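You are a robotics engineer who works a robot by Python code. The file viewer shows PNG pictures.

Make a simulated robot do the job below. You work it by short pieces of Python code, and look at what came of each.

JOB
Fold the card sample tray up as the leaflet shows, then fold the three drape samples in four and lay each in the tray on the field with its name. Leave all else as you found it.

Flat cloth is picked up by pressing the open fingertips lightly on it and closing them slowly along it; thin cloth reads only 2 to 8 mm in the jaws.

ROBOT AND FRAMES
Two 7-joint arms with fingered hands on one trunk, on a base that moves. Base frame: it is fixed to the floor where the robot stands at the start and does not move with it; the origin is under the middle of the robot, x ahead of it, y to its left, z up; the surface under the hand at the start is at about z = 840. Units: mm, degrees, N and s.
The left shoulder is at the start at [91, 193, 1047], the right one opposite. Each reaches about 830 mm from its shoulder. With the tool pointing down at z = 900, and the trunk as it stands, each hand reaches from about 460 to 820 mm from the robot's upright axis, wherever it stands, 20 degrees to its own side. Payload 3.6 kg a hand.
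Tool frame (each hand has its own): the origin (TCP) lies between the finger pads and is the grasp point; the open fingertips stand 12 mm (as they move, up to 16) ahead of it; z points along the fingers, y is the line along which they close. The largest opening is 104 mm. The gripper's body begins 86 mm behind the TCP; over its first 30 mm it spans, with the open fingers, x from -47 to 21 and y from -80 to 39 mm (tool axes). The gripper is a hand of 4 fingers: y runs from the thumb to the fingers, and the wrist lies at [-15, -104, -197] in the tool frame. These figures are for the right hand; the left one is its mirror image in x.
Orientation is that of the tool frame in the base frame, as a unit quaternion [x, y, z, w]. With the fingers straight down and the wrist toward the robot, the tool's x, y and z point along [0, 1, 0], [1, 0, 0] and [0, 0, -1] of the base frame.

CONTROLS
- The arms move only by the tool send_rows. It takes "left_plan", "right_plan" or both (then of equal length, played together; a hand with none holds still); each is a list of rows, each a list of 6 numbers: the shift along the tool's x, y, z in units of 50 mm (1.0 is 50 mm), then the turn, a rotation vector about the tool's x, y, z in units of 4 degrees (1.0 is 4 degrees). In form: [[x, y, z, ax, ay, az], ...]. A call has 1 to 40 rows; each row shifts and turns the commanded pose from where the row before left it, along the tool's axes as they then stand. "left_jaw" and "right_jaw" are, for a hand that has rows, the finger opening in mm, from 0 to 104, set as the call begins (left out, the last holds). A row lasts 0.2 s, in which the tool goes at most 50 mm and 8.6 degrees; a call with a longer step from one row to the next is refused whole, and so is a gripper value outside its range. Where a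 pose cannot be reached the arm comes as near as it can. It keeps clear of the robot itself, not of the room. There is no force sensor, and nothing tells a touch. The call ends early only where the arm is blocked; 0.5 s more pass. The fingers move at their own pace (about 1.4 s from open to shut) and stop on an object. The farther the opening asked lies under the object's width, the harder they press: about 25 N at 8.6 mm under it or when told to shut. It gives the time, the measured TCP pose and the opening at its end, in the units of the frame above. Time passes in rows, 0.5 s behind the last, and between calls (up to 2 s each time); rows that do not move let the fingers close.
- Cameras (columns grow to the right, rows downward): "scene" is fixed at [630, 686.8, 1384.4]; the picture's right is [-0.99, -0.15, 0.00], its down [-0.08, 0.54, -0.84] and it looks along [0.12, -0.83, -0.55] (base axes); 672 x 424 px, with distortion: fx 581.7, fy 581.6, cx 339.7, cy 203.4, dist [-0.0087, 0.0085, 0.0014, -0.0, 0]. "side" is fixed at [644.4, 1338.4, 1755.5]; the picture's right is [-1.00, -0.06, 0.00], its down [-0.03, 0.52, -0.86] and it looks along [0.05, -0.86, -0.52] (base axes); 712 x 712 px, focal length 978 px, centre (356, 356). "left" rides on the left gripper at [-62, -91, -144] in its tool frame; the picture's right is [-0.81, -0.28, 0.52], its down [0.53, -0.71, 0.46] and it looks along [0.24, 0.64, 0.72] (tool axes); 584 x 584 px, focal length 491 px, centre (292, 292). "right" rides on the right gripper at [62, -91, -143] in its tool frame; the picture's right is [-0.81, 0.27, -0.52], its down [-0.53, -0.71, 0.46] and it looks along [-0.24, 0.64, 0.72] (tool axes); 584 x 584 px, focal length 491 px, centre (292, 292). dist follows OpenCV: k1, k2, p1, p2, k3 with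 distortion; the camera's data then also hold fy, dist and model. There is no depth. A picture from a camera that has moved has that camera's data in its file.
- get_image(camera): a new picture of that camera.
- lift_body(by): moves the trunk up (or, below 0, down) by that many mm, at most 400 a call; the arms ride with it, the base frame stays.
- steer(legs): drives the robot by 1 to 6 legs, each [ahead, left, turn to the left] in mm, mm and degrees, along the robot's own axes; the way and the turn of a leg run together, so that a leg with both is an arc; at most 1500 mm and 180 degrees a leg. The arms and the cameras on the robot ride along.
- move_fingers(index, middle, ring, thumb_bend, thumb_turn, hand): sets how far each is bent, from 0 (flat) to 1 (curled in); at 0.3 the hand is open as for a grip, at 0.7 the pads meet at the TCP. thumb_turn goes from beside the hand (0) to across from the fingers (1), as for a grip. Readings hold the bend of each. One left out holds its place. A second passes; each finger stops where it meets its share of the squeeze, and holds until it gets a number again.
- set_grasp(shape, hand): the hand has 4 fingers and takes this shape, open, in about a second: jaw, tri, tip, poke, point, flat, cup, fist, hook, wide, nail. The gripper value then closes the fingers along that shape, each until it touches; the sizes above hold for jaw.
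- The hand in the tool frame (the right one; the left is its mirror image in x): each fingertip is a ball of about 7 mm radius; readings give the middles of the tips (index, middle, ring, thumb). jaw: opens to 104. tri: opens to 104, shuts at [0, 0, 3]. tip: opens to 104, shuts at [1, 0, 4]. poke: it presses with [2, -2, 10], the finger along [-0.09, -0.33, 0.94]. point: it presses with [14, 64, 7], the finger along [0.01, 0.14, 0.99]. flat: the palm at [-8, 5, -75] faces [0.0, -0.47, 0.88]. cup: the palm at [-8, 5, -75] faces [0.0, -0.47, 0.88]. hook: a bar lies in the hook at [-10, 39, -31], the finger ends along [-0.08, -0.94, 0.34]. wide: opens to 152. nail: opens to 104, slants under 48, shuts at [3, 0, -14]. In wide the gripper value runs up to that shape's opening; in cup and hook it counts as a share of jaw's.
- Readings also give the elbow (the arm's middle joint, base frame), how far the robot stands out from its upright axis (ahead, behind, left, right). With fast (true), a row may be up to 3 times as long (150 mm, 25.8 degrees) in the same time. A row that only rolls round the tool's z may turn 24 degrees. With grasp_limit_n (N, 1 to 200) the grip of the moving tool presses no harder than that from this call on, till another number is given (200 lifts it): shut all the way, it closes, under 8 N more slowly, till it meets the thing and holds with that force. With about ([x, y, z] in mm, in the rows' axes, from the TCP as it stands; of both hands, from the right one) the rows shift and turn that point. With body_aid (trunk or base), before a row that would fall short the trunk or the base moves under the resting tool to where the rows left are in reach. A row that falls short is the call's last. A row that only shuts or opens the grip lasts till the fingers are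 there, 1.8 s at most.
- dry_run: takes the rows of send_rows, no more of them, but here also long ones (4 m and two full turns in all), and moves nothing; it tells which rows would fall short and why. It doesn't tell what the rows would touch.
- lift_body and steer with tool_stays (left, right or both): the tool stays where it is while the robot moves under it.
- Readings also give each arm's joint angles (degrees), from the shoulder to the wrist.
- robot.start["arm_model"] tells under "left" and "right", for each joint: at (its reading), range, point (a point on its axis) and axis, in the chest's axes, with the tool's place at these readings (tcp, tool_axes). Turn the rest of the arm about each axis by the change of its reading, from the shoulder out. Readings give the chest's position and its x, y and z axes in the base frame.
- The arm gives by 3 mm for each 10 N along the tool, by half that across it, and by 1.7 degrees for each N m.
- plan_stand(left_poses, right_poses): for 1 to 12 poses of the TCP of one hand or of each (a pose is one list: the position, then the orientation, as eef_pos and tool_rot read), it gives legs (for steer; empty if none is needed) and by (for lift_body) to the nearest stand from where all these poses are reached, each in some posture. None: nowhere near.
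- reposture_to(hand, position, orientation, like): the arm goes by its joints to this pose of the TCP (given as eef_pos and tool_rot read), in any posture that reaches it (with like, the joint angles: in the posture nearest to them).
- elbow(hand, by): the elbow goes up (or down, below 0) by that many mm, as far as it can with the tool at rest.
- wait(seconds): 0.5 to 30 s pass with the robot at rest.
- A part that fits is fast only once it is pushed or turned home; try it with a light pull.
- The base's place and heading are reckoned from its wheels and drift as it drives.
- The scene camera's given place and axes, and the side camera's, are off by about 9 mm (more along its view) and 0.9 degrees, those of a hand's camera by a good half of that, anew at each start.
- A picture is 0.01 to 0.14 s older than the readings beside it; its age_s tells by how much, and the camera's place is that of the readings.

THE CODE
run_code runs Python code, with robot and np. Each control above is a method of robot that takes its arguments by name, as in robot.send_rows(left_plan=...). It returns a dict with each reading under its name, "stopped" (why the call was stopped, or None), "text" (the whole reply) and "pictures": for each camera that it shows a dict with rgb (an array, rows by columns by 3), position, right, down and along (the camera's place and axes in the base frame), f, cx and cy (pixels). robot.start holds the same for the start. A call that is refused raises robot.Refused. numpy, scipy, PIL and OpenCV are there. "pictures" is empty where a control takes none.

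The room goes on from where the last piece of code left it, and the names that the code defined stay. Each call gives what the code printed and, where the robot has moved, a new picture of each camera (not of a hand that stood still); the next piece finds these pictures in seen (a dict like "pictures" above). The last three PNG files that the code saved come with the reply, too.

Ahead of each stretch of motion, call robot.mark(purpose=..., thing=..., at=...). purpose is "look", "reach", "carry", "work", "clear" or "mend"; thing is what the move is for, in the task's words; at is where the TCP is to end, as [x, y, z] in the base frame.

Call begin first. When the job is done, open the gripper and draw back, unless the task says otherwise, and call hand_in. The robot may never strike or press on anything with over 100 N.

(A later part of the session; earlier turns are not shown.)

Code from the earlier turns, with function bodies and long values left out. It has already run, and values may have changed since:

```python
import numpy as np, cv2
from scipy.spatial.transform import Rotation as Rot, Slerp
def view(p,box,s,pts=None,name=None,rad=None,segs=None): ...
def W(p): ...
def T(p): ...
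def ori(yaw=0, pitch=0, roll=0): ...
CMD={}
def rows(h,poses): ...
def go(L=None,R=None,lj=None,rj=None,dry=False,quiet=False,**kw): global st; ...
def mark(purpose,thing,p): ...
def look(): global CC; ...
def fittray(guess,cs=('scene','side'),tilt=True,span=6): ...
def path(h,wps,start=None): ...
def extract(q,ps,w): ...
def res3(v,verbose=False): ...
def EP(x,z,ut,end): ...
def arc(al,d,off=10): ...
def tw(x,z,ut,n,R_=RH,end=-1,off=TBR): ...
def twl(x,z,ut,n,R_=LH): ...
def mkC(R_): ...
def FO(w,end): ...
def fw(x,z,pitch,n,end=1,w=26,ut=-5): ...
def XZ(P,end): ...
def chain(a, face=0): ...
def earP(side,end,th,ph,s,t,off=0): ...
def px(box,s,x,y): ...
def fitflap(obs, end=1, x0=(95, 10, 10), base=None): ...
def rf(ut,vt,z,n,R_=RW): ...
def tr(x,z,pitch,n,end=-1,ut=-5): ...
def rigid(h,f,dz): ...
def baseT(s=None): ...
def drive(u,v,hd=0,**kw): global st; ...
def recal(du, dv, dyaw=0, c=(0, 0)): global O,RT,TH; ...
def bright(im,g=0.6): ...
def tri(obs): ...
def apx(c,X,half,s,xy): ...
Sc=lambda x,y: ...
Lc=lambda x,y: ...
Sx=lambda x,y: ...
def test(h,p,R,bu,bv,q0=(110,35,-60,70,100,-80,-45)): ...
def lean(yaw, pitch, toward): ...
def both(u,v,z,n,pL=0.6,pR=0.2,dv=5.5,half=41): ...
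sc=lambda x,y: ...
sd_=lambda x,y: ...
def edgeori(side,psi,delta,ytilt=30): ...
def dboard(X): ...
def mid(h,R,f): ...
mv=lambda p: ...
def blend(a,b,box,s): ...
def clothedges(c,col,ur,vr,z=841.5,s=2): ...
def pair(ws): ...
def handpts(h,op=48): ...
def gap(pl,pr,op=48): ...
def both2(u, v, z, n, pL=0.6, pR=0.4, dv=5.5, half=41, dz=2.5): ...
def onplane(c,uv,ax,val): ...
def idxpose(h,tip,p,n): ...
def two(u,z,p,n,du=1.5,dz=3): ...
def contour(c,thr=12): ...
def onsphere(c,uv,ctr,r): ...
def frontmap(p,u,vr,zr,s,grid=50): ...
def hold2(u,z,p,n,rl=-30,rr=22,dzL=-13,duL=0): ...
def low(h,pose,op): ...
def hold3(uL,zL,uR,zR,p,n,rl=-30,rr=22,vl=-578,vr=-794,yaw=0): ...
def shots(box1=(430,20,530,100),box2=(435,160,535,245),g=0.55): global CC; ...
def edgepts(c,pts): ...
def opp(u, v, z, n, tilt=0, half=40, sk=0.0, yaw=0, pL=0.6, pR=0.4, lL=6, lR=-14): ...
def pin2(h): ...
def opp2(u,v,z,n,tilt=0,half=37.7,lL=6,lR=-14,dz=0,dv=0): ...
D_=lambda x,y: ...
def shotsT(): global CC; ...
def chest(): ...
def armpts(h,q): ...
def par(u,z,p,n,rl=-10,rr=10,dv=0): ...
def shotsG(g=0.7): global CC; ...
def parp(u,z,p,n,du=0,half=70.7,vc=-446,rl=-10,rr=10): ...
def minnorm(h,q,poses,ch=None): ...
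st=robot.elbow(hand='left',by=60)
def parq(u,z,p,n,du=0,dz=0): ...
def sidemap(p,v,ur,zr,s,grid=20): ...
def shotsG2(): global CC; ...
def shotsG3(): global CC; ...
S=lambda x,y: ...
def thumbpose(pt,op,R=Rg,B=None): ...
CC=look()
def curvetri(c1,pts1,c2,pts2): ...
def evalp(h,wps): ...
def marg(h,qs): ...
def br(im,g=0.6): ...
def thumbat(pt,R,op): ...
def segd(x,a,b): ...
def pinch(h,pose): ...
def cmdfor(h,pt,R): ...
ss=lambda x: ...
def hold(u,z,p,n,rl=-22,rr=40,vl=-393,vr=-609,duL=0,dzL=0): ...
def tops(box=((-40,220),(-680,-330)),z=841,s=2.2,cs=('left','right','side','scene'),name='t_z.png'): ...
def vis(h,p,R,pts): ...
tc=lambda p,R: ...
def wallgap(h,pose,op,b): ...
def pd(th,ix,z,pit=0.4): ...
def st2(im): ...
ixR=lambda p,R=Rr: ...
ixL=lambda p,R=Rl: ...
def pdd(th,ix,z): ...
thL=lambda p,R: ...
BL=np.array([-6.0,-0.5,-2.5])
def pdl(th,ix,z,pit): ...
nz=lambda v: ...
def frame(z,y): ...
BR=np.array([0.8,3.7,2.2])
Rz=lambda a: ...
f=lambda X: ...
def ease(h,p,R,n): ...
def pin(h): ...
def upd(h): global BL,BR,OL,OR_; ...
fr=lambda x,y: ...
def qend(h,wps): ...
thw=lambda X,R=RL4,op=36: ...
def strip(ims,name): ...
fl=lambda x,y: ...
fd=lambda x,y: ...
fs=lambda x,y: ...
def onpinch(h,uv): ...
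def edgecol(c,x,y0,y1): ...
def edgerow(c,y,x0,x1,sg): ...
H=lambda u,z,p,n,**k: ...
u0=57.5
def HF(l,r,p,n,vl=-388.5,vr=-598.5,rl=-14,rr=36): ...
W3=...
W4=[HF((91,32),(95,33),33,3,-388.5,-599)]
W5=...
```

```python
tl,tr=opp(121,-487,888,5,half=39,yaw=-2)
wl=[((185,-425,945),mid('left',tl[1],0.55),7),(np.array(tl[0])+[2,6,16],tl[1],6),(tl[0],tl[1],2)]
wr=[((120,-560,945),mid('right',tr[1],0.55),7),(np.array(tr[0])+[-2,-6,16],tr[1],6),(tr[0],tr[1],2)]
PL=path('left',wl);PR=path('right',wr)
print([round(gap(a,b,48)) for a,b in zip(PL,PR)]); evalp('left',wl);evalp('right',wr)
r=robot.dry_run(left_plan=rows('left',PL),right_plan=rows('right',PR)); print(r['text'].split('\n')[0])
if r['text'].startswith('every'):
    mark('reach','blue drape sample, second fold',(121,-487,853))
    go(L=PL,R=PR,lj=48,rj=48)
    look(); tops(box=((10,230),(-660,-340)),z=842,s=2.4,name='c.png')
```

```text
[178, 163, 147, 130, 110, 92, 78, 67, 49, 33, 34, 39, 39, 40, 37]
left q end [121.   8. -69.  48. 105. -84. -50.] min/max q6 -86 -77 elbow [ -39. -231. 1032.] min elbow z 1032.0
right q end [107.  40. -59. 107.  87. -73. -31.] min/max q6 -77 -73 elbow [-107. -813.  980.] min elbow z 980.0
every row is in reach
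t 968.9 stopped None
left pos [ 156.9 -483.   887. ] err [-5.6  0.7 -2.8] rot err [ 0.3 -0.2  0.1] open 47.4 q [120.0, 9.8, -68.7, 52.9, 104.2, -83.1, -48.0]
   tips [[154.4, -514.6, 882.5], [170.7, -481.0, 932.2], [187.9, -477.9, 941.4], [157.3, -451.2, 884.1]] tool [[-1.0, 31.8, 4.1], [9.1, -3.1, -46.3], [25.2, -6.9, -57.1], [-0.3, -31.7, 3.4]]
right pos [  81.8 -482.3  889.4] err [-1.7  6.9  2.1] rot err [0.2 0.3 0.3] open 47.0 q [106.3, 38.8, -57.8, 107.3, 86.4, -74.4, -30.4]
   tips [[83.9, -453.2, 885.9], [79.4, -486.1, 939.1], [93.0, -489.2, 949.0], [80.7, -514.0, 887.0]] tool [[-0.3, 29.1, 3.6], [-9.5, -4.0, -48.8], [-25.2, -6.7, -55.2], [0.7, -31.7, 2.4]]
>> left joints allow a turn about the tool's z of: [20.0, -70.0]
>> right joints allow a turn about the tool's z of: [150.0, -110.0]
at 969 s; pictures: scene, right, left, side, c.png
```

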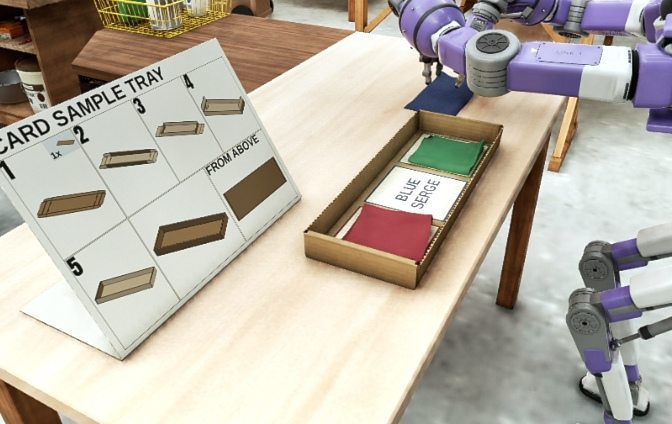

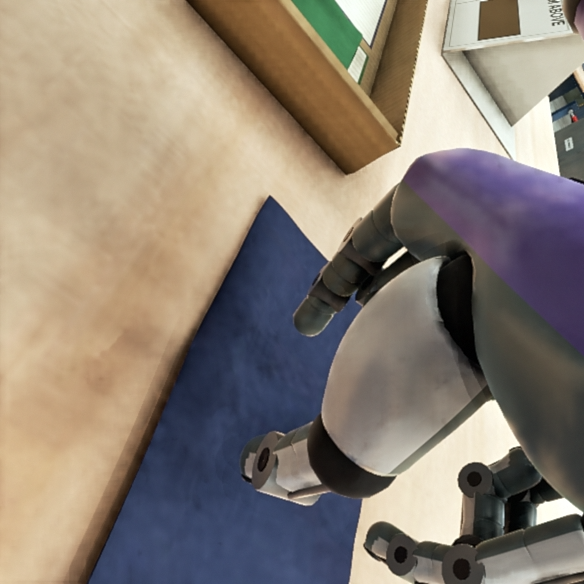

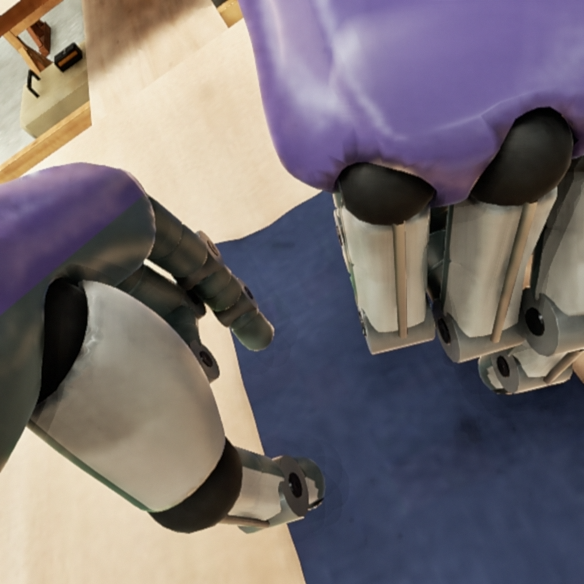

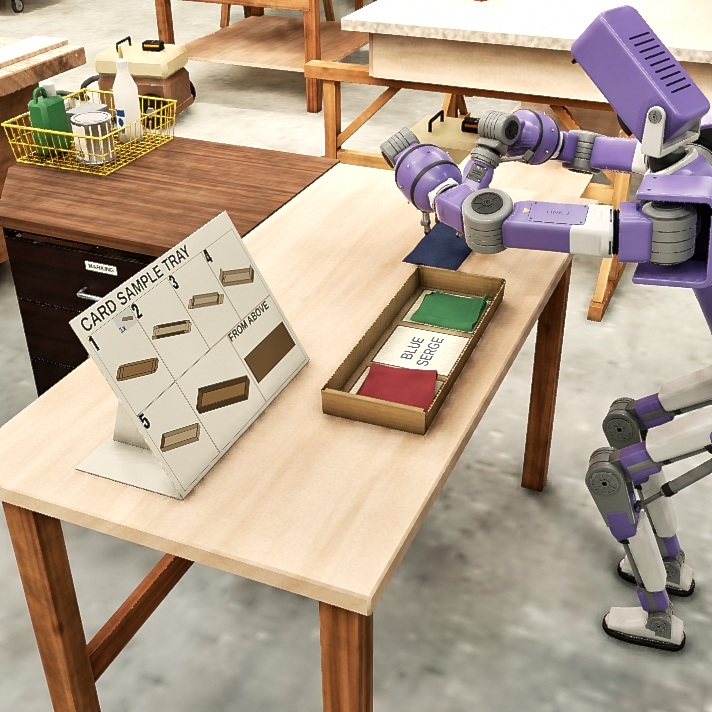

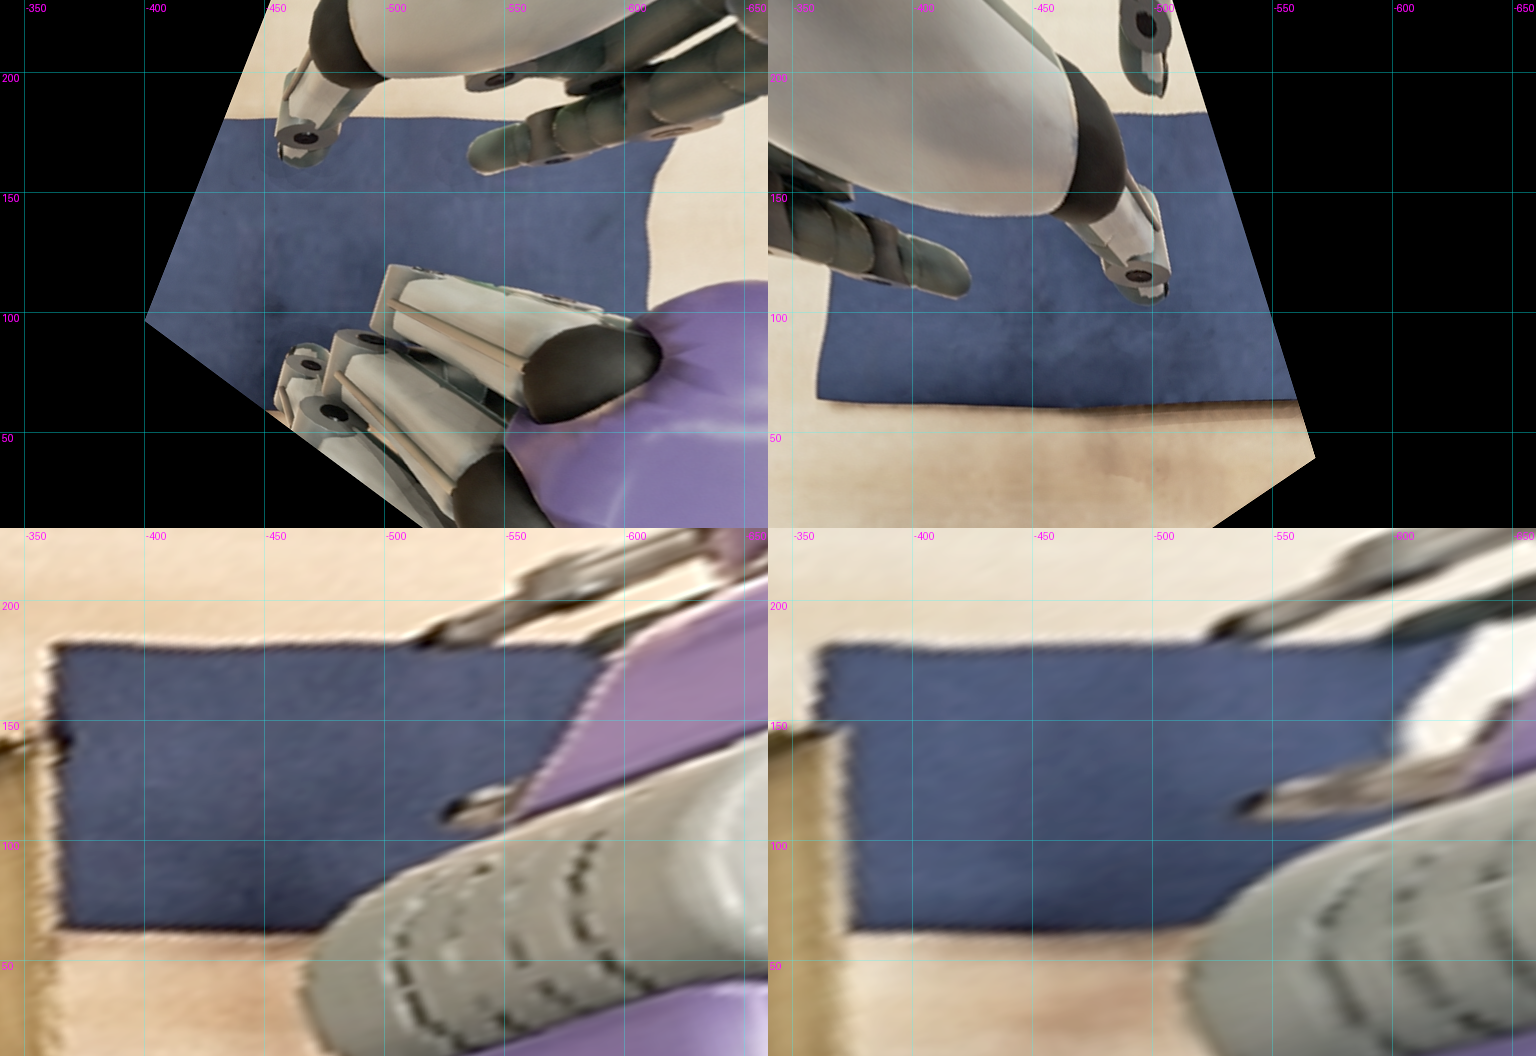

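```python
pl,Rl=CMD['left'];pr,Rr=CMD['right']
Rx=lambda a:Rot.from_euler('x',a,degrees=True).as_matrix()
Rl=Rl@Rx(-0.9);Rr=Rr@Rx(-0.7)
go(L=[(pl+[3.5,-6.3,-24],Rl,3),(pl+[3.5,-6.3,-37.3],Rl,3)],R=[(pr+[0,-1.7,-27],Rr,3),(pr+[0,-1.7,-40.2],Rr,3)])
```

```text
t 970.6 stopped None
left pos [ 159.5 -490.3  852.3] err [-6.5 -0.3 -0.2] rot err [ 0.  -0.4 -0.1] open 47.9 q [116.6, 8.7, -68.6, 51.0, 102.7, -80.4, -51.0]
   tips [[158.1, -521.4, 848.3], [173.2, -487.5, 897.5], [190.4, -484.3, 906.7], [160.0, -459.2, 849.0]] tool [[0.1, 31.1, 4.2], [9.1, -3.1, -46.3], [25.2, -6.9, -57.1], [-0.3, -31.1, 3.2]]
right pos [  80.4 -484.3  852.6] err [-3.1  6.6  5.6] rot err [0.1 0.3 0.6] open 47.9 q [102.6, 40.4, -60.0, 107.8, 84.5, -69.9, -32.8]
   tips [[82.3, -455.2, 849.4], [78.0, -488.6, 902.2], [91.6, -491.7, 912.2], [80.8, -516.8, 849.3]] tool [[-0.3, 29.1, 3.6], [-9.5, -4.0, -48.8], [-25.2, -6.7, -55.2], [-0.4, -32.5, 3.3]]
>> left joints allow a turn about the tool's z of: [10.0, -70.0]
>> right joints allow a turn about the tool's z of: [150.0, -110.0]
at 971 s; pictures: scene, right, left, side
```

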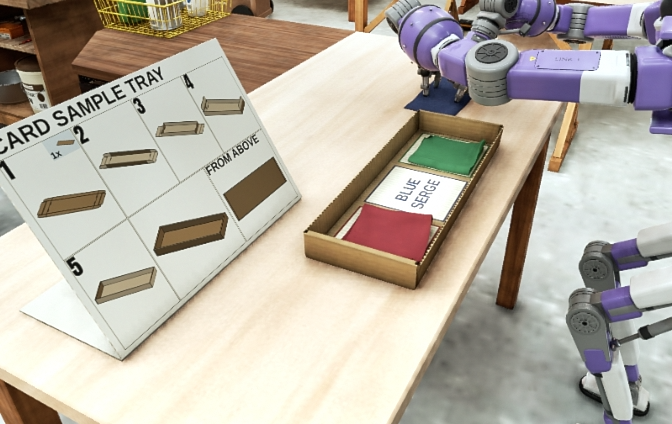

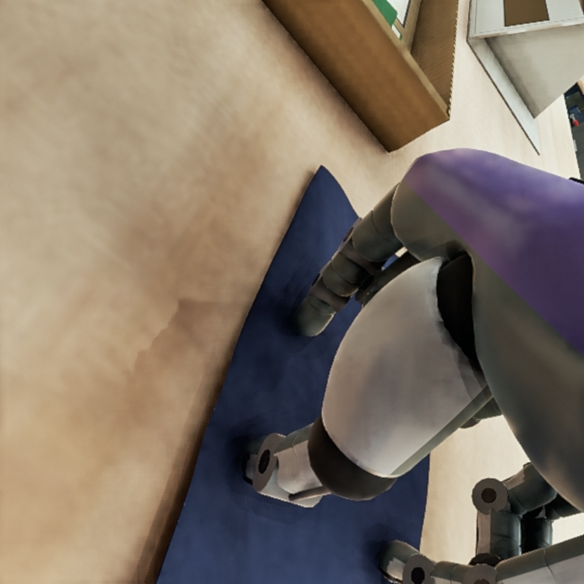

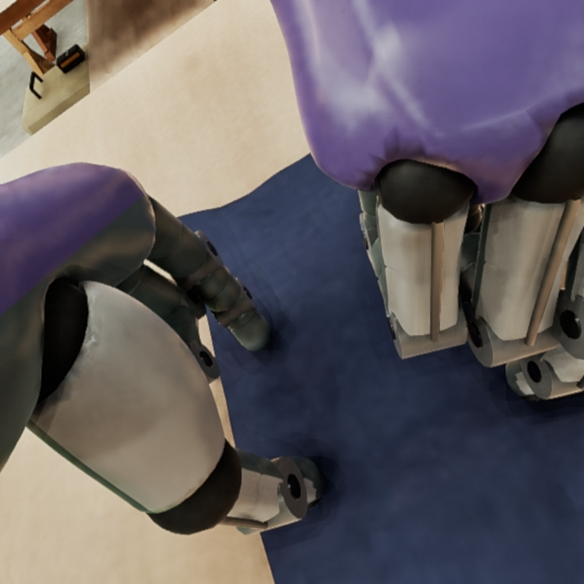

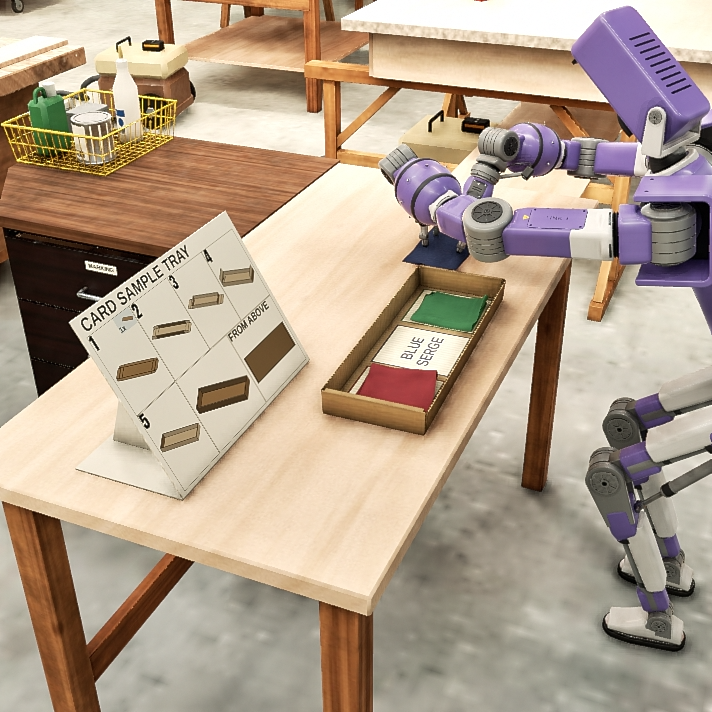

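```python
mark('work','blue drape sample, second fold',(121,-487,853))
go(L=[(None,None,12)],R=[(None,None,12)],lj=0,rj=0,grasp_limit_n=7.9)
look(); tops(box=((10,230),(-660,-340)),z=842,s=2.4,name='c.png')
```

```text
t 973.5 stopped None
left pos [ 159.9 -490.3  852.4] err [-6.1 -0.3 -0.1] rot err [-0.2 -0.5 -0.1] open 4.3 q [116.5, 8.7, -68.4, 50.9, 102.8, -80.4, -51.2]
   tips [[158.0, -499.2, 848.0], [173.5, -487.9, 901.0], [190.2, -483.3, 908.3], [159.1, -481.6, 849.7]] tool [[-1.2, 8.9, 4.6], [8.8, -2.5, -49.7], [24.5, -7.6, -58.6], [-0.9, -8.7, 2.7]]
right pos [  81.8 -482.5  852.6] err [-1.7  8.4  5.6] rot err [0.3 0.2 0.7] open 1.8 q [102.4, 40.5, -59.9, 107.8, 84.6, -69.6, -32.9]
   tips [[81.2, -479.1, 848.6], [77.9, -486.9, 904.8], [91.9, -490.0, 914.6], [84.4, -496.0, 849.7]] tool [[1.6, 3.4, 3.8], [-8.8, -3.9, -51.6], [-24.8, -6.6, -57.8], [-2.1, -13.5, 3.4]]
>> left joints allow a turn about the tool's z of: [10.0, -70.0]
>> right joints allow a turn about the tool's z of: [150.0, -110.0]
at 974 s; pictures: scene, right, left, side, c.png
```

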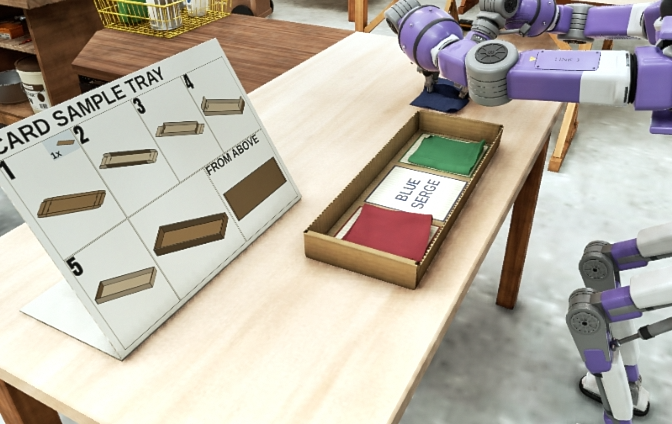

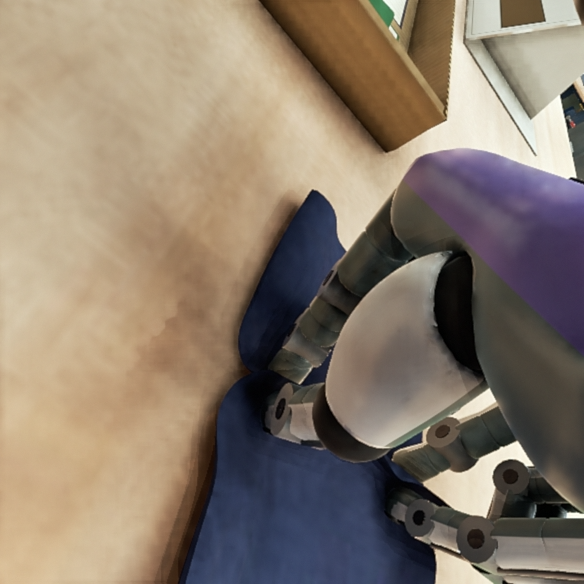

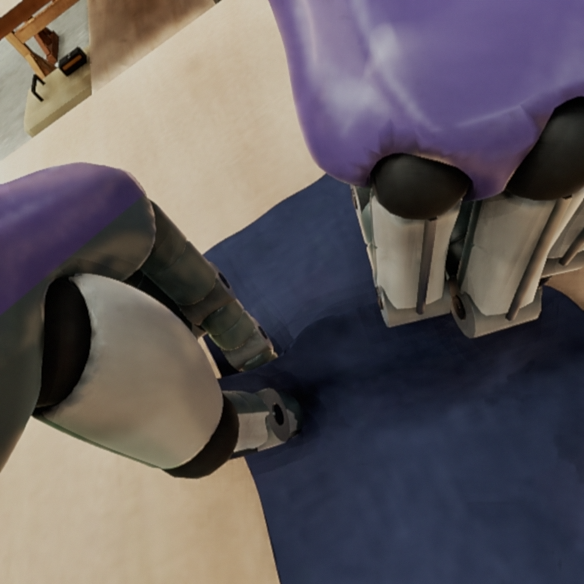

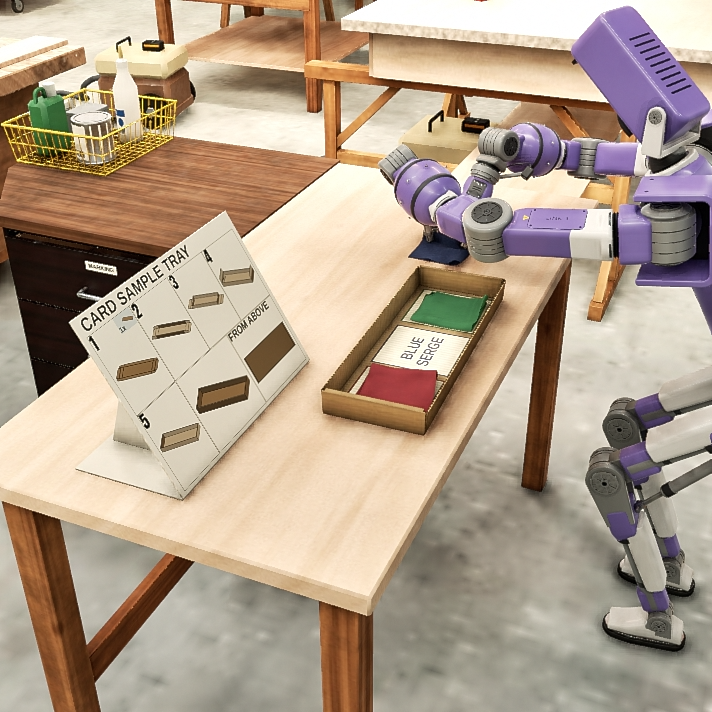

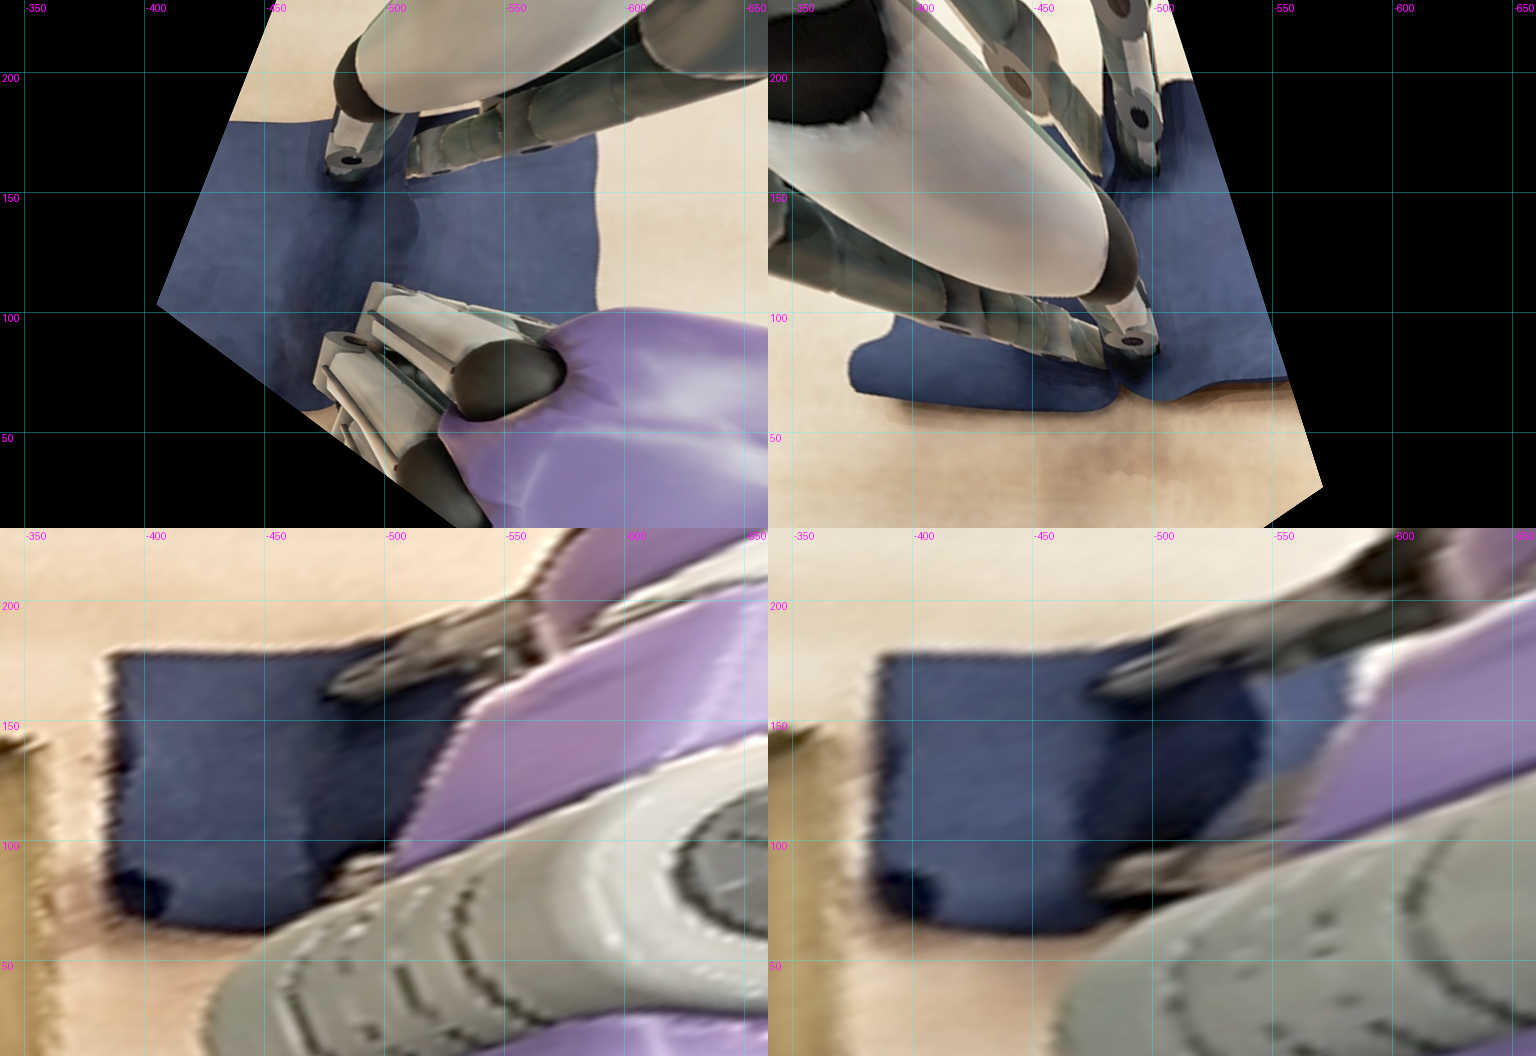

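```python
BL=np.array([-5.8,0.7,-2.8]);BR=np.array([-1.7,7.2,2.2]); OL=np.array(st['left_fingertips'])[[0,3]].mean(0); OR_=np.array(st['right_fingertips'])[[0,3]].mean(0)
W6=[opp2(120.6,-489,868,2,half=37.9,dv=-2.9),opp2(120.6,-489,925,4,half=37.9,dv=-2),opp2(118,-487,980,4,half=37.9,dv=-1)]
evalp('left',[w[0] for w in W6]);evalp('right',[w[1] for w in W6])
mark('work','blue drape sample, second fold',(118,-487,980))
go(L=[w[0] for w in W6],R=[w[1] for w in W6])
print(pin('left').round(1),pin('right').round(1))
```

```text
left q end [131.   4. -65.  41. 106. -91. -47.] min/max q6 -91 -81 elbow [ -41. -251. 1089.] min elbow z 1017.0
right q end [117.  37. -55. 102.  95. -83. -30.] min/max q6 -83 -70 elbow [ -89. -799. 1027.] min elbow z 964.0
t 976.9 stopped None
left pos [ 157.2 -487.8  983. ] err [-5.9  0.3 -3.3] rot err [ 0.1 -0.4  0.1] open 4.4 q [129.3, 6.5, -64.4, 46.7, 105.6, -90.0, -43.6]
   tips [[155.4, -495.9, 979.0], [171.9, -486.0, 1041.1], [188.2, -484.2, 1045.6], [156.9, -481.2, 981.3]] tool [[-1.4, 8.1, 4.1], [8.9, -2.0, -59.3], [24.7, -3.8, -65.3], [-0.1, -6.6, 1.8]]
right pos [  79.9 -481.5  983.9] err [-0.8  7.2  2.7] rot err [0.2 0.4 0.8] open 1.1 q [117.0, 35.4, -53.5, 102.0, 95.2, -83.6, -29.9]
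   tips [[79.2, -478.1, 979.8], [74.6, -483.8, 1043.1], [89.2, -485.5, 1054.1], [81.4, -492.8, 981.1]] tool [[1.6, 3.4, 3.8], [-8.7, -2.3, -58.8], [-25.5, -4.1, -66.1], [-0.6, -11.3, 3.0]]
>> left joints allow a turn about the tool's z of: [10.0, -70.0]
>> right joints allow a turn about the tool's z of: [140.0, -110.0]
[ 156.1 -488.5  980.1] [  80.3 -485.4  980.5]
at 977 s; pictures: scene, right, left, side
```

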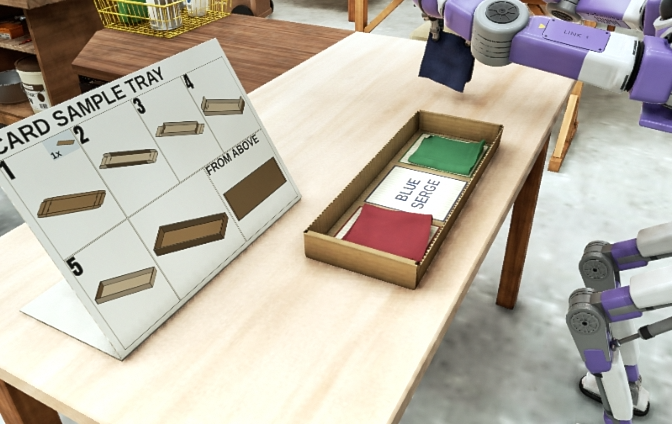

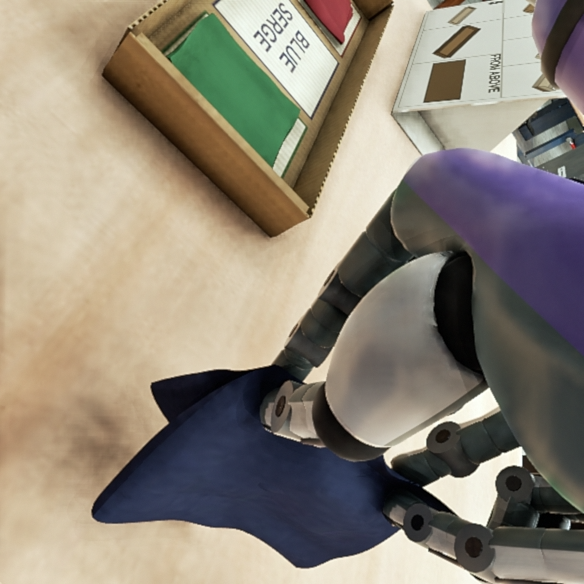

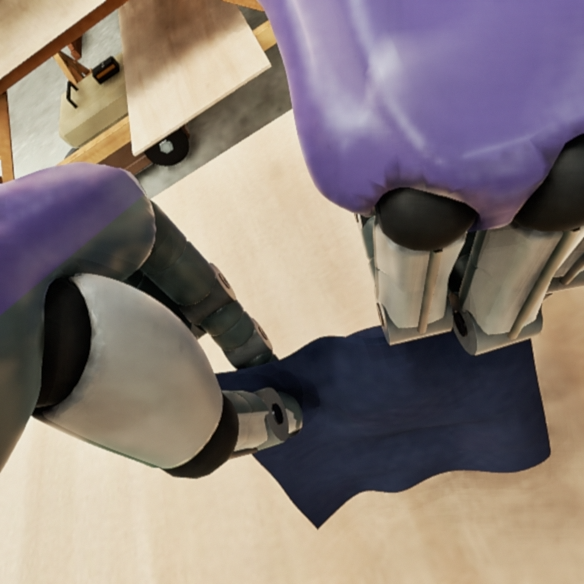

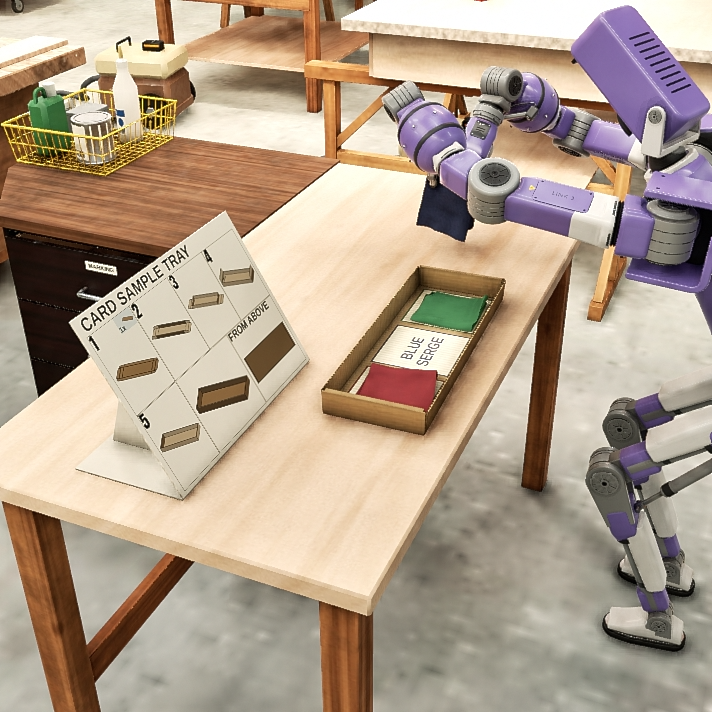

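```python
look(); look()
strip([br(view(CC['left'],(170,300,500,584),2.4),0.3),br(view(CC['right'],(100,280,430,584),2.4),0.3),br(view(CC['side'],(400,170,480,270),6),0.35),br(view(CC['scene'],(400,10,480,110),6),0.35)],'c.png')
```

```text
offsets [0, 792, 1584, 2064] (2544, 729)
at 977 s; pictures: none, as the robot has not moved
```

View /workdir/runs/start0/c.png

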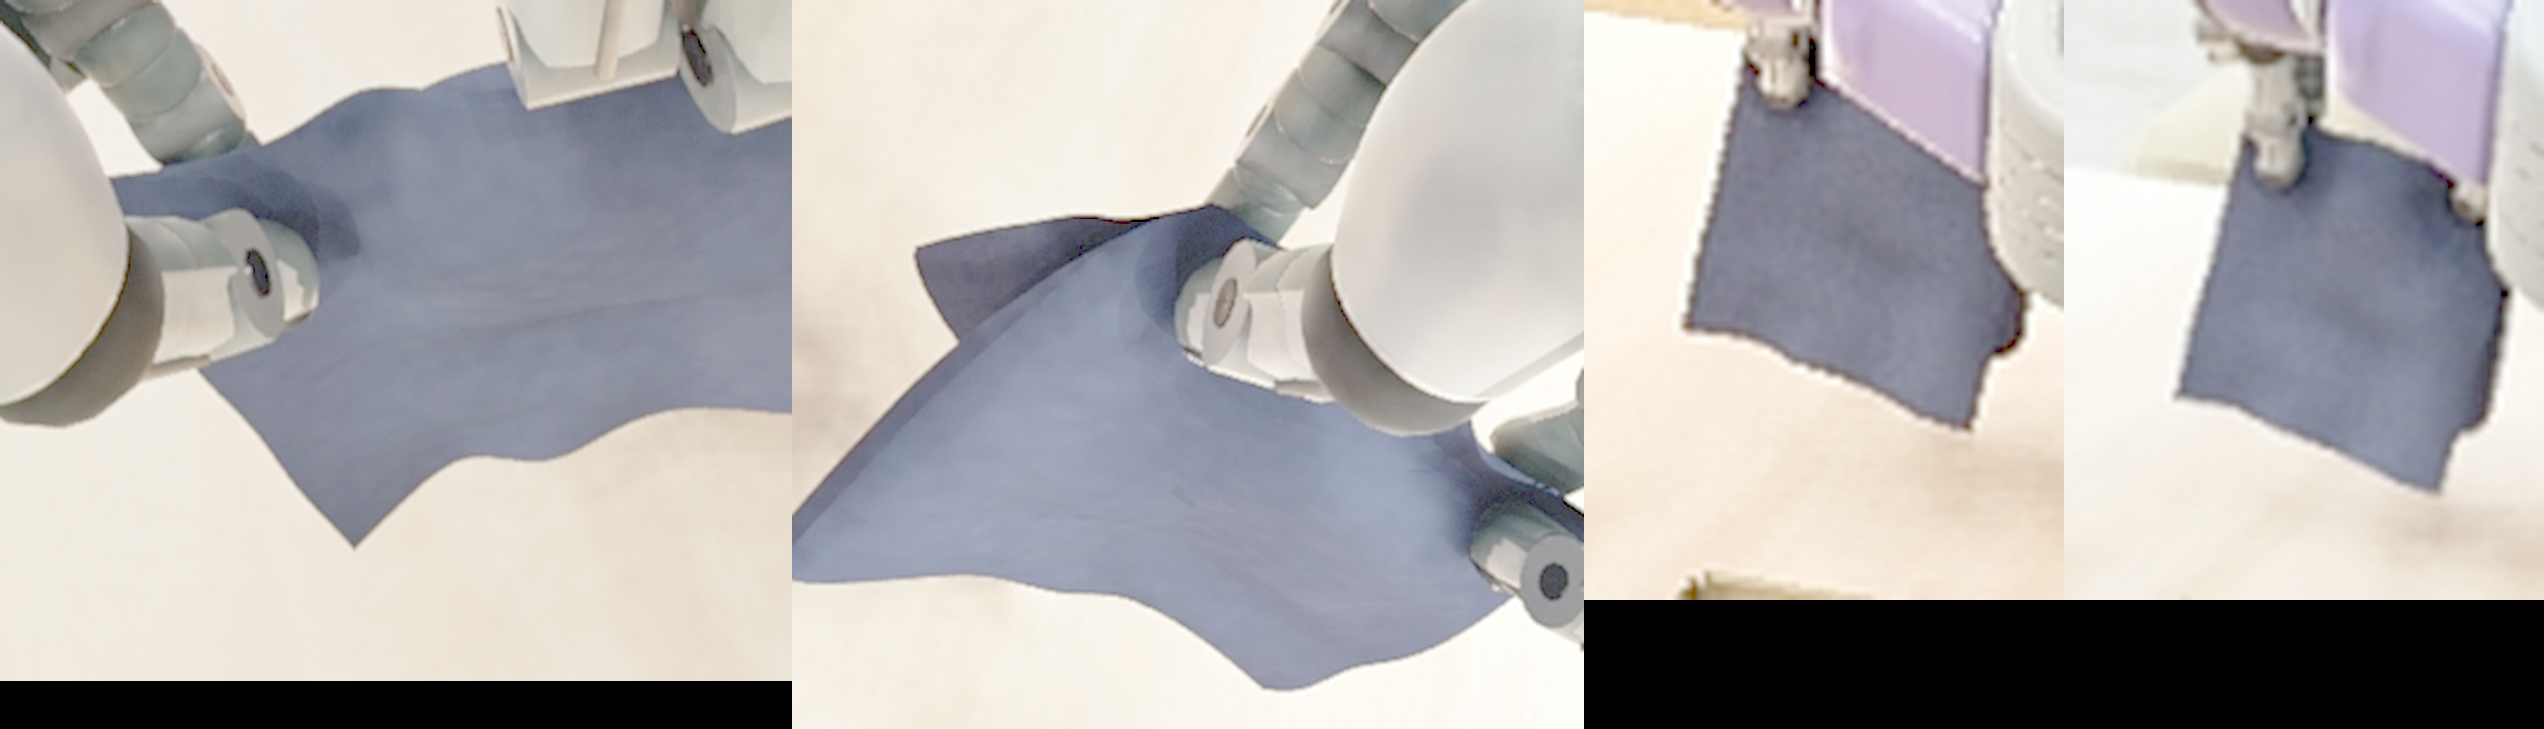

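```python
upd('left');upd('right')
b=baseT()[0]
for B in ((-520,-245),(-540,-245),(-540,-215)):
  off=b-np.array(B)
  for tilt in (25,35,45):
    Wx=[opp2(118,-487,1005,4,tilt=tilt*0.5,half=37.9)]+[opp2(17+off[0],v+off[1],z,4,tilt=t,half=37.9) for v,z,t in ((-200,990,tilt),(-100,945,tilt),(-50,915,tilt),(10,869,25))]
    out=[]
    for h,k in (('left',0),('right',1)):
        q=np.array(minnorm(h,st[h+'_joint angles'],path(h,[w[k] for w in Wx]))); out.append((round(q[:,5].min()),round(q[:,3].min()),round(q[:,1].min()),min(round(armpts(h,x)[0][3][2]) for x in q)))
    print(B,tilt,out,round(gap(Wx[2][0][:2],Wx[2][1][:2],5)))
```

```text
(-520, -245) 25 [(-101, 42, 5, 978), (-98, 47, -27, 1034)] 29
(-520, -245) 35 [(-101, 43, 6, 963), (-105, 47, -27, 1037)] 25
(-520, -245) 45 [(-102, 45, 7, 942), (-110, 33, -34, 1040)] 21
(-540, -245) 25 [(-105, 31, 5, 993), (-98, 38, -30, 1034)] 29
(-540, -245) 35 [(-105, 31, 6, 976), (-104, 38, -30, 1037)] 25
(-540, -245) 45 [(-105, 31, 7, 954), (-109, 22, -38, 1040)] 21
(-540, -215) 25 [(-99, 41, 5, 983), (-99, 52, -21, 1034)] 29
(-540, -215) 35 [(-100, 41, 6, 968), (-104, 52, -21, 1037)] 25
(-540, -215) 45 [(-100, 41, 7, 947), (-110, 41, -27, 1040)] 21
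at 977 s; pictures: none, as the robot has not moved
```

```python
for B in ((-530,-190),(-545,-170),(-530,-150)):
  off=b-np.array(B)
  for tilt in (30,40):
    Wx=[opp2(118,-487,1005,4,tilt=tilt,half=37.9)]+[opp2(17+off[0],v+off[1],z,4,tilt=t,half=37.9) for v,z,t in ((-170,975,tilt),(-100,945,tilt),(-50,915,tilt),(10,869,25))]
    out=[]
    for h,k in (('left',0),('right',1)):
        q=np.array(minnorm(h,st[h+'_joint angles'],path(h,[w[k] for w in Wx]))); E=np.array([armpts(h,x)[0][3] for x in q])-np.r_[off,0]
        out.append((round(q[:,5].min()),round(q[:,3].min()),round(q[:,1].min()),E[E[:,2].argmin()].round().tolist()))
    print(B,tilt,out)
print(T(st['left_elbow']))
```

```text
(-530, -190) 30 [(-95, 46, 8, [-194.0, 180.0, 967.0]), (-104, 64, -15, [-166.0, -533.0, 1044.0])]
(-530, -190) 40 [(-95, 48, 10, [-198.0, 174.0, 945.0]), (-109, 62, -15, [-147.0, -276.0, 1045.0])]
(-545, -170) 30 [(-94, 46, 8, [-195.0, 181.0, 972.0]), (-104, 65, -12, [-156.0, -272.0, 1042.0])]
(-545, -170) 40 [(-95, 48, 10, [-199.0, 175.0, 951.0]), (-109, 63, -12, [-156.0, -272.0, 1043.0])]
(-530, -150) 30 [(-90, 46, 8, [-192.0, 214.0, 960.0]), (-104, 75, -7, [-135.0, -278.0, 1038.0])]
(-530, -150) 40 [(-90, 48, 10, [-193.0, 203.0, 939.0]), (-109, 73, -7, [-135.0, -278.0, 1038.0])]
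[ -38.89594771 -238.61470437 1078.8       ]
at 977 s; pictures: none, as the robot has not moved
```

```python
W7=[opp2(112,-484,1010,6,tilt=38,half=37.9,dv=-1)]
mark('carry','blue drape sample',(17,10,869))
go(L=[w[0] for w in W7],R=[w[1] for w in W7])
print(pin('left').round(1),pin('right').round(1))
drive(-540,-185,0)
```

```text
t 979.1 stopped None
left pos [ 151.1 -481.9 1012.4] err [-5.7  0.5 -2.7] rot err [ 0.1 -0.4  0.1] open 4.4 q [109.9, 21.8, -47.2, 68.6, 120.2, -69.5, -47.5]
   tips [[150.5, -491.8, 1014.9], [164.3, -444.0, 1057.0], [180.3, -438.9, 1059.1], [150.5, -477.8, 1007.0]] tool [[-0.9, 9.3, 4.1], [8.9, -2.0, -59.3], [24.7, -3.8, -65.3], [-0.1, -6.6, 1.8]]
right pos [  75.1 -480.2 1009.6] err [-0.2  5.3  1.9] rot err [0.2 0.4 0.5] open 1.1 q [142.2, 17.7, -78.8, 89.1, 92.5, -103.1, -18.5]
   tips [[74.7, -479.8, 1004.3], [72.1, -445.8, 1058.0], [86.8, -442.6, 1068.7], [74.7, -490.9, 1014.2]] tool [[1.6, 3.4, 3.8], [-8.7, -2.3, -58.8], [-25.5, -4.1, -66.1], [-0.6, -11.3, 3.0]]
>> left joints allow a turn about the tool's z of: [40.0, -60.0]
>> right joints allow a turn about the tool's z of: [120.0, -70.0]
[ 150.5 -484.8 1010.9] [  74.7 -485.4 1009.2]
leg [-98.1 253.3   0. ]
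(array([-541.3157384 , -180.23830566]), np.float64(-0.3358072235918108))
t 982.7 stopped None
left pos [  53.  -223.7 1011.5] err [-5.7  0.6 -2.7] rot err [ 0.1 -0.4  0.1] open 4.4 q [109.9, 21.7, -47.2, 68.5, 120.2, -69.7, -47.5]
   tips [[52.3, -233.6, 1014.0], [66.3, -185.8, 1056.1], [82.4, -180.8, 1058.2], [52.3, -219.6, 1006.1]] tool [[-0.9, 9.3, 4.1], [8.9, -2.0, -59.3], [24.7, -3.8, -65.3], [-0.1, -6.6, 1.8]]
right pos [ -23.9 -222.2 1009.4] err [-0.2  5.3  2. ] rot err [0.2 0.4 0.5] open 1.1 q [142.1, 17.7, -78.6, 89.1, 92.5, -103.0, -18.5]
   tips [[-24.3, -221.8, 1004.1], [-26.7, -187.9, 1057.9], [-12.0, -184.8, 1068.5], [-24.4, -232.9, 1014.0]] tool [[1.6, 3.4, 3.8], [-8.7, -2.3, -58.8], [-25.5, -4.1, -66.1], [-0.6, -11.3, 3.0]]
at 983 s; pictures: scene, right, left, side
```

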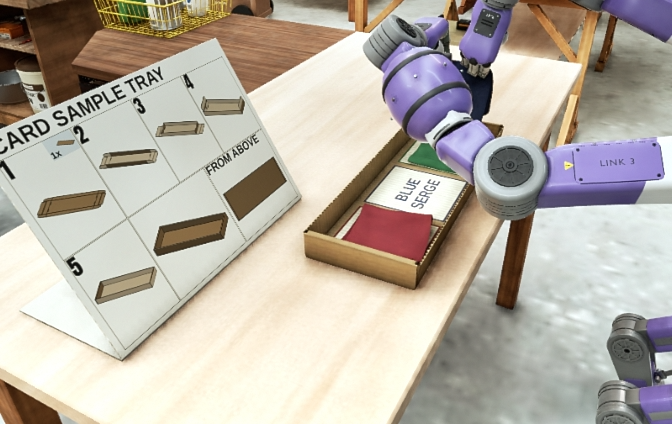

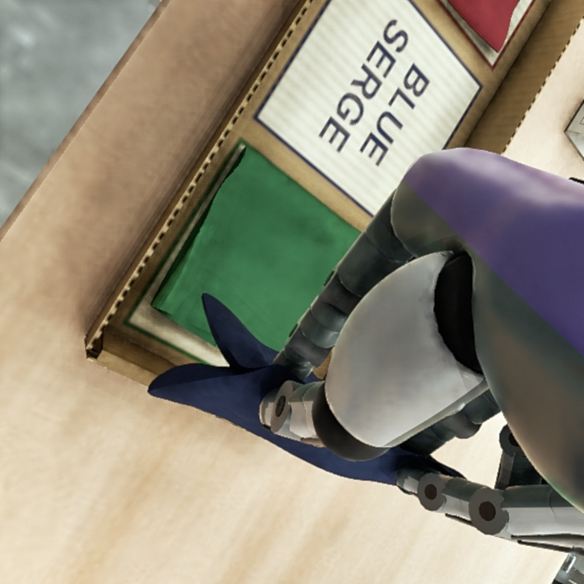

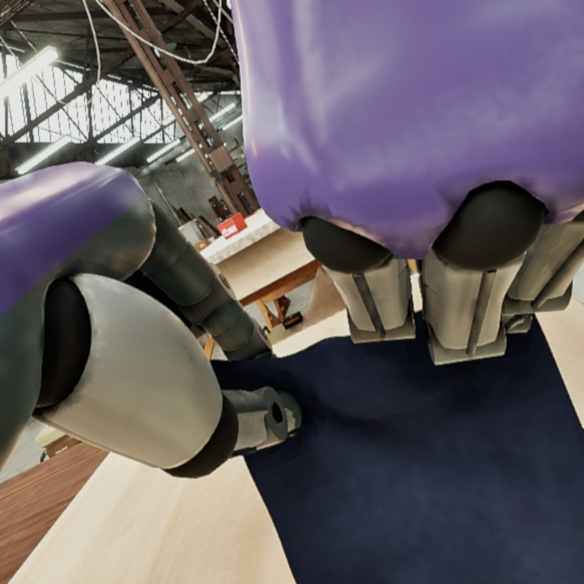

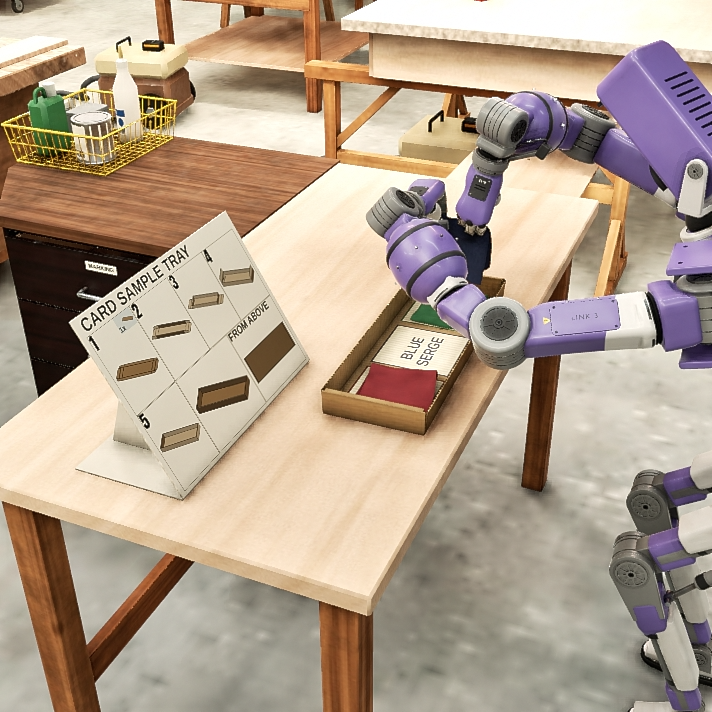

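```python
look(); look()
print(fittray((17,-29,1.1),cs=('right',),tilt=False,span=10),fittray((17,-29,1.1),cs=('scene','side'),tilt=False))
strip([br(view(CC['left'],(150,250,584,584),1.9),0.35),br(view(CC['right'],(0,100,430,584),1.6),0.35),br(view(CC['side'],(420,220,510,350),5),0.35),br(view(CC['scene'],(420,50,510,190),4.6),0.35)],'c.png')
```

```text
(array([ 20.28, -31.45,   0.88]), np.float64(-16.2)) (array([ 17.01, -30.79,   1.68]), np.float64(-14.4))
offsets [0, 824, 1512, 1962] (2375, 774)
at 984 s; pictures: none, as the robot has not moved
```

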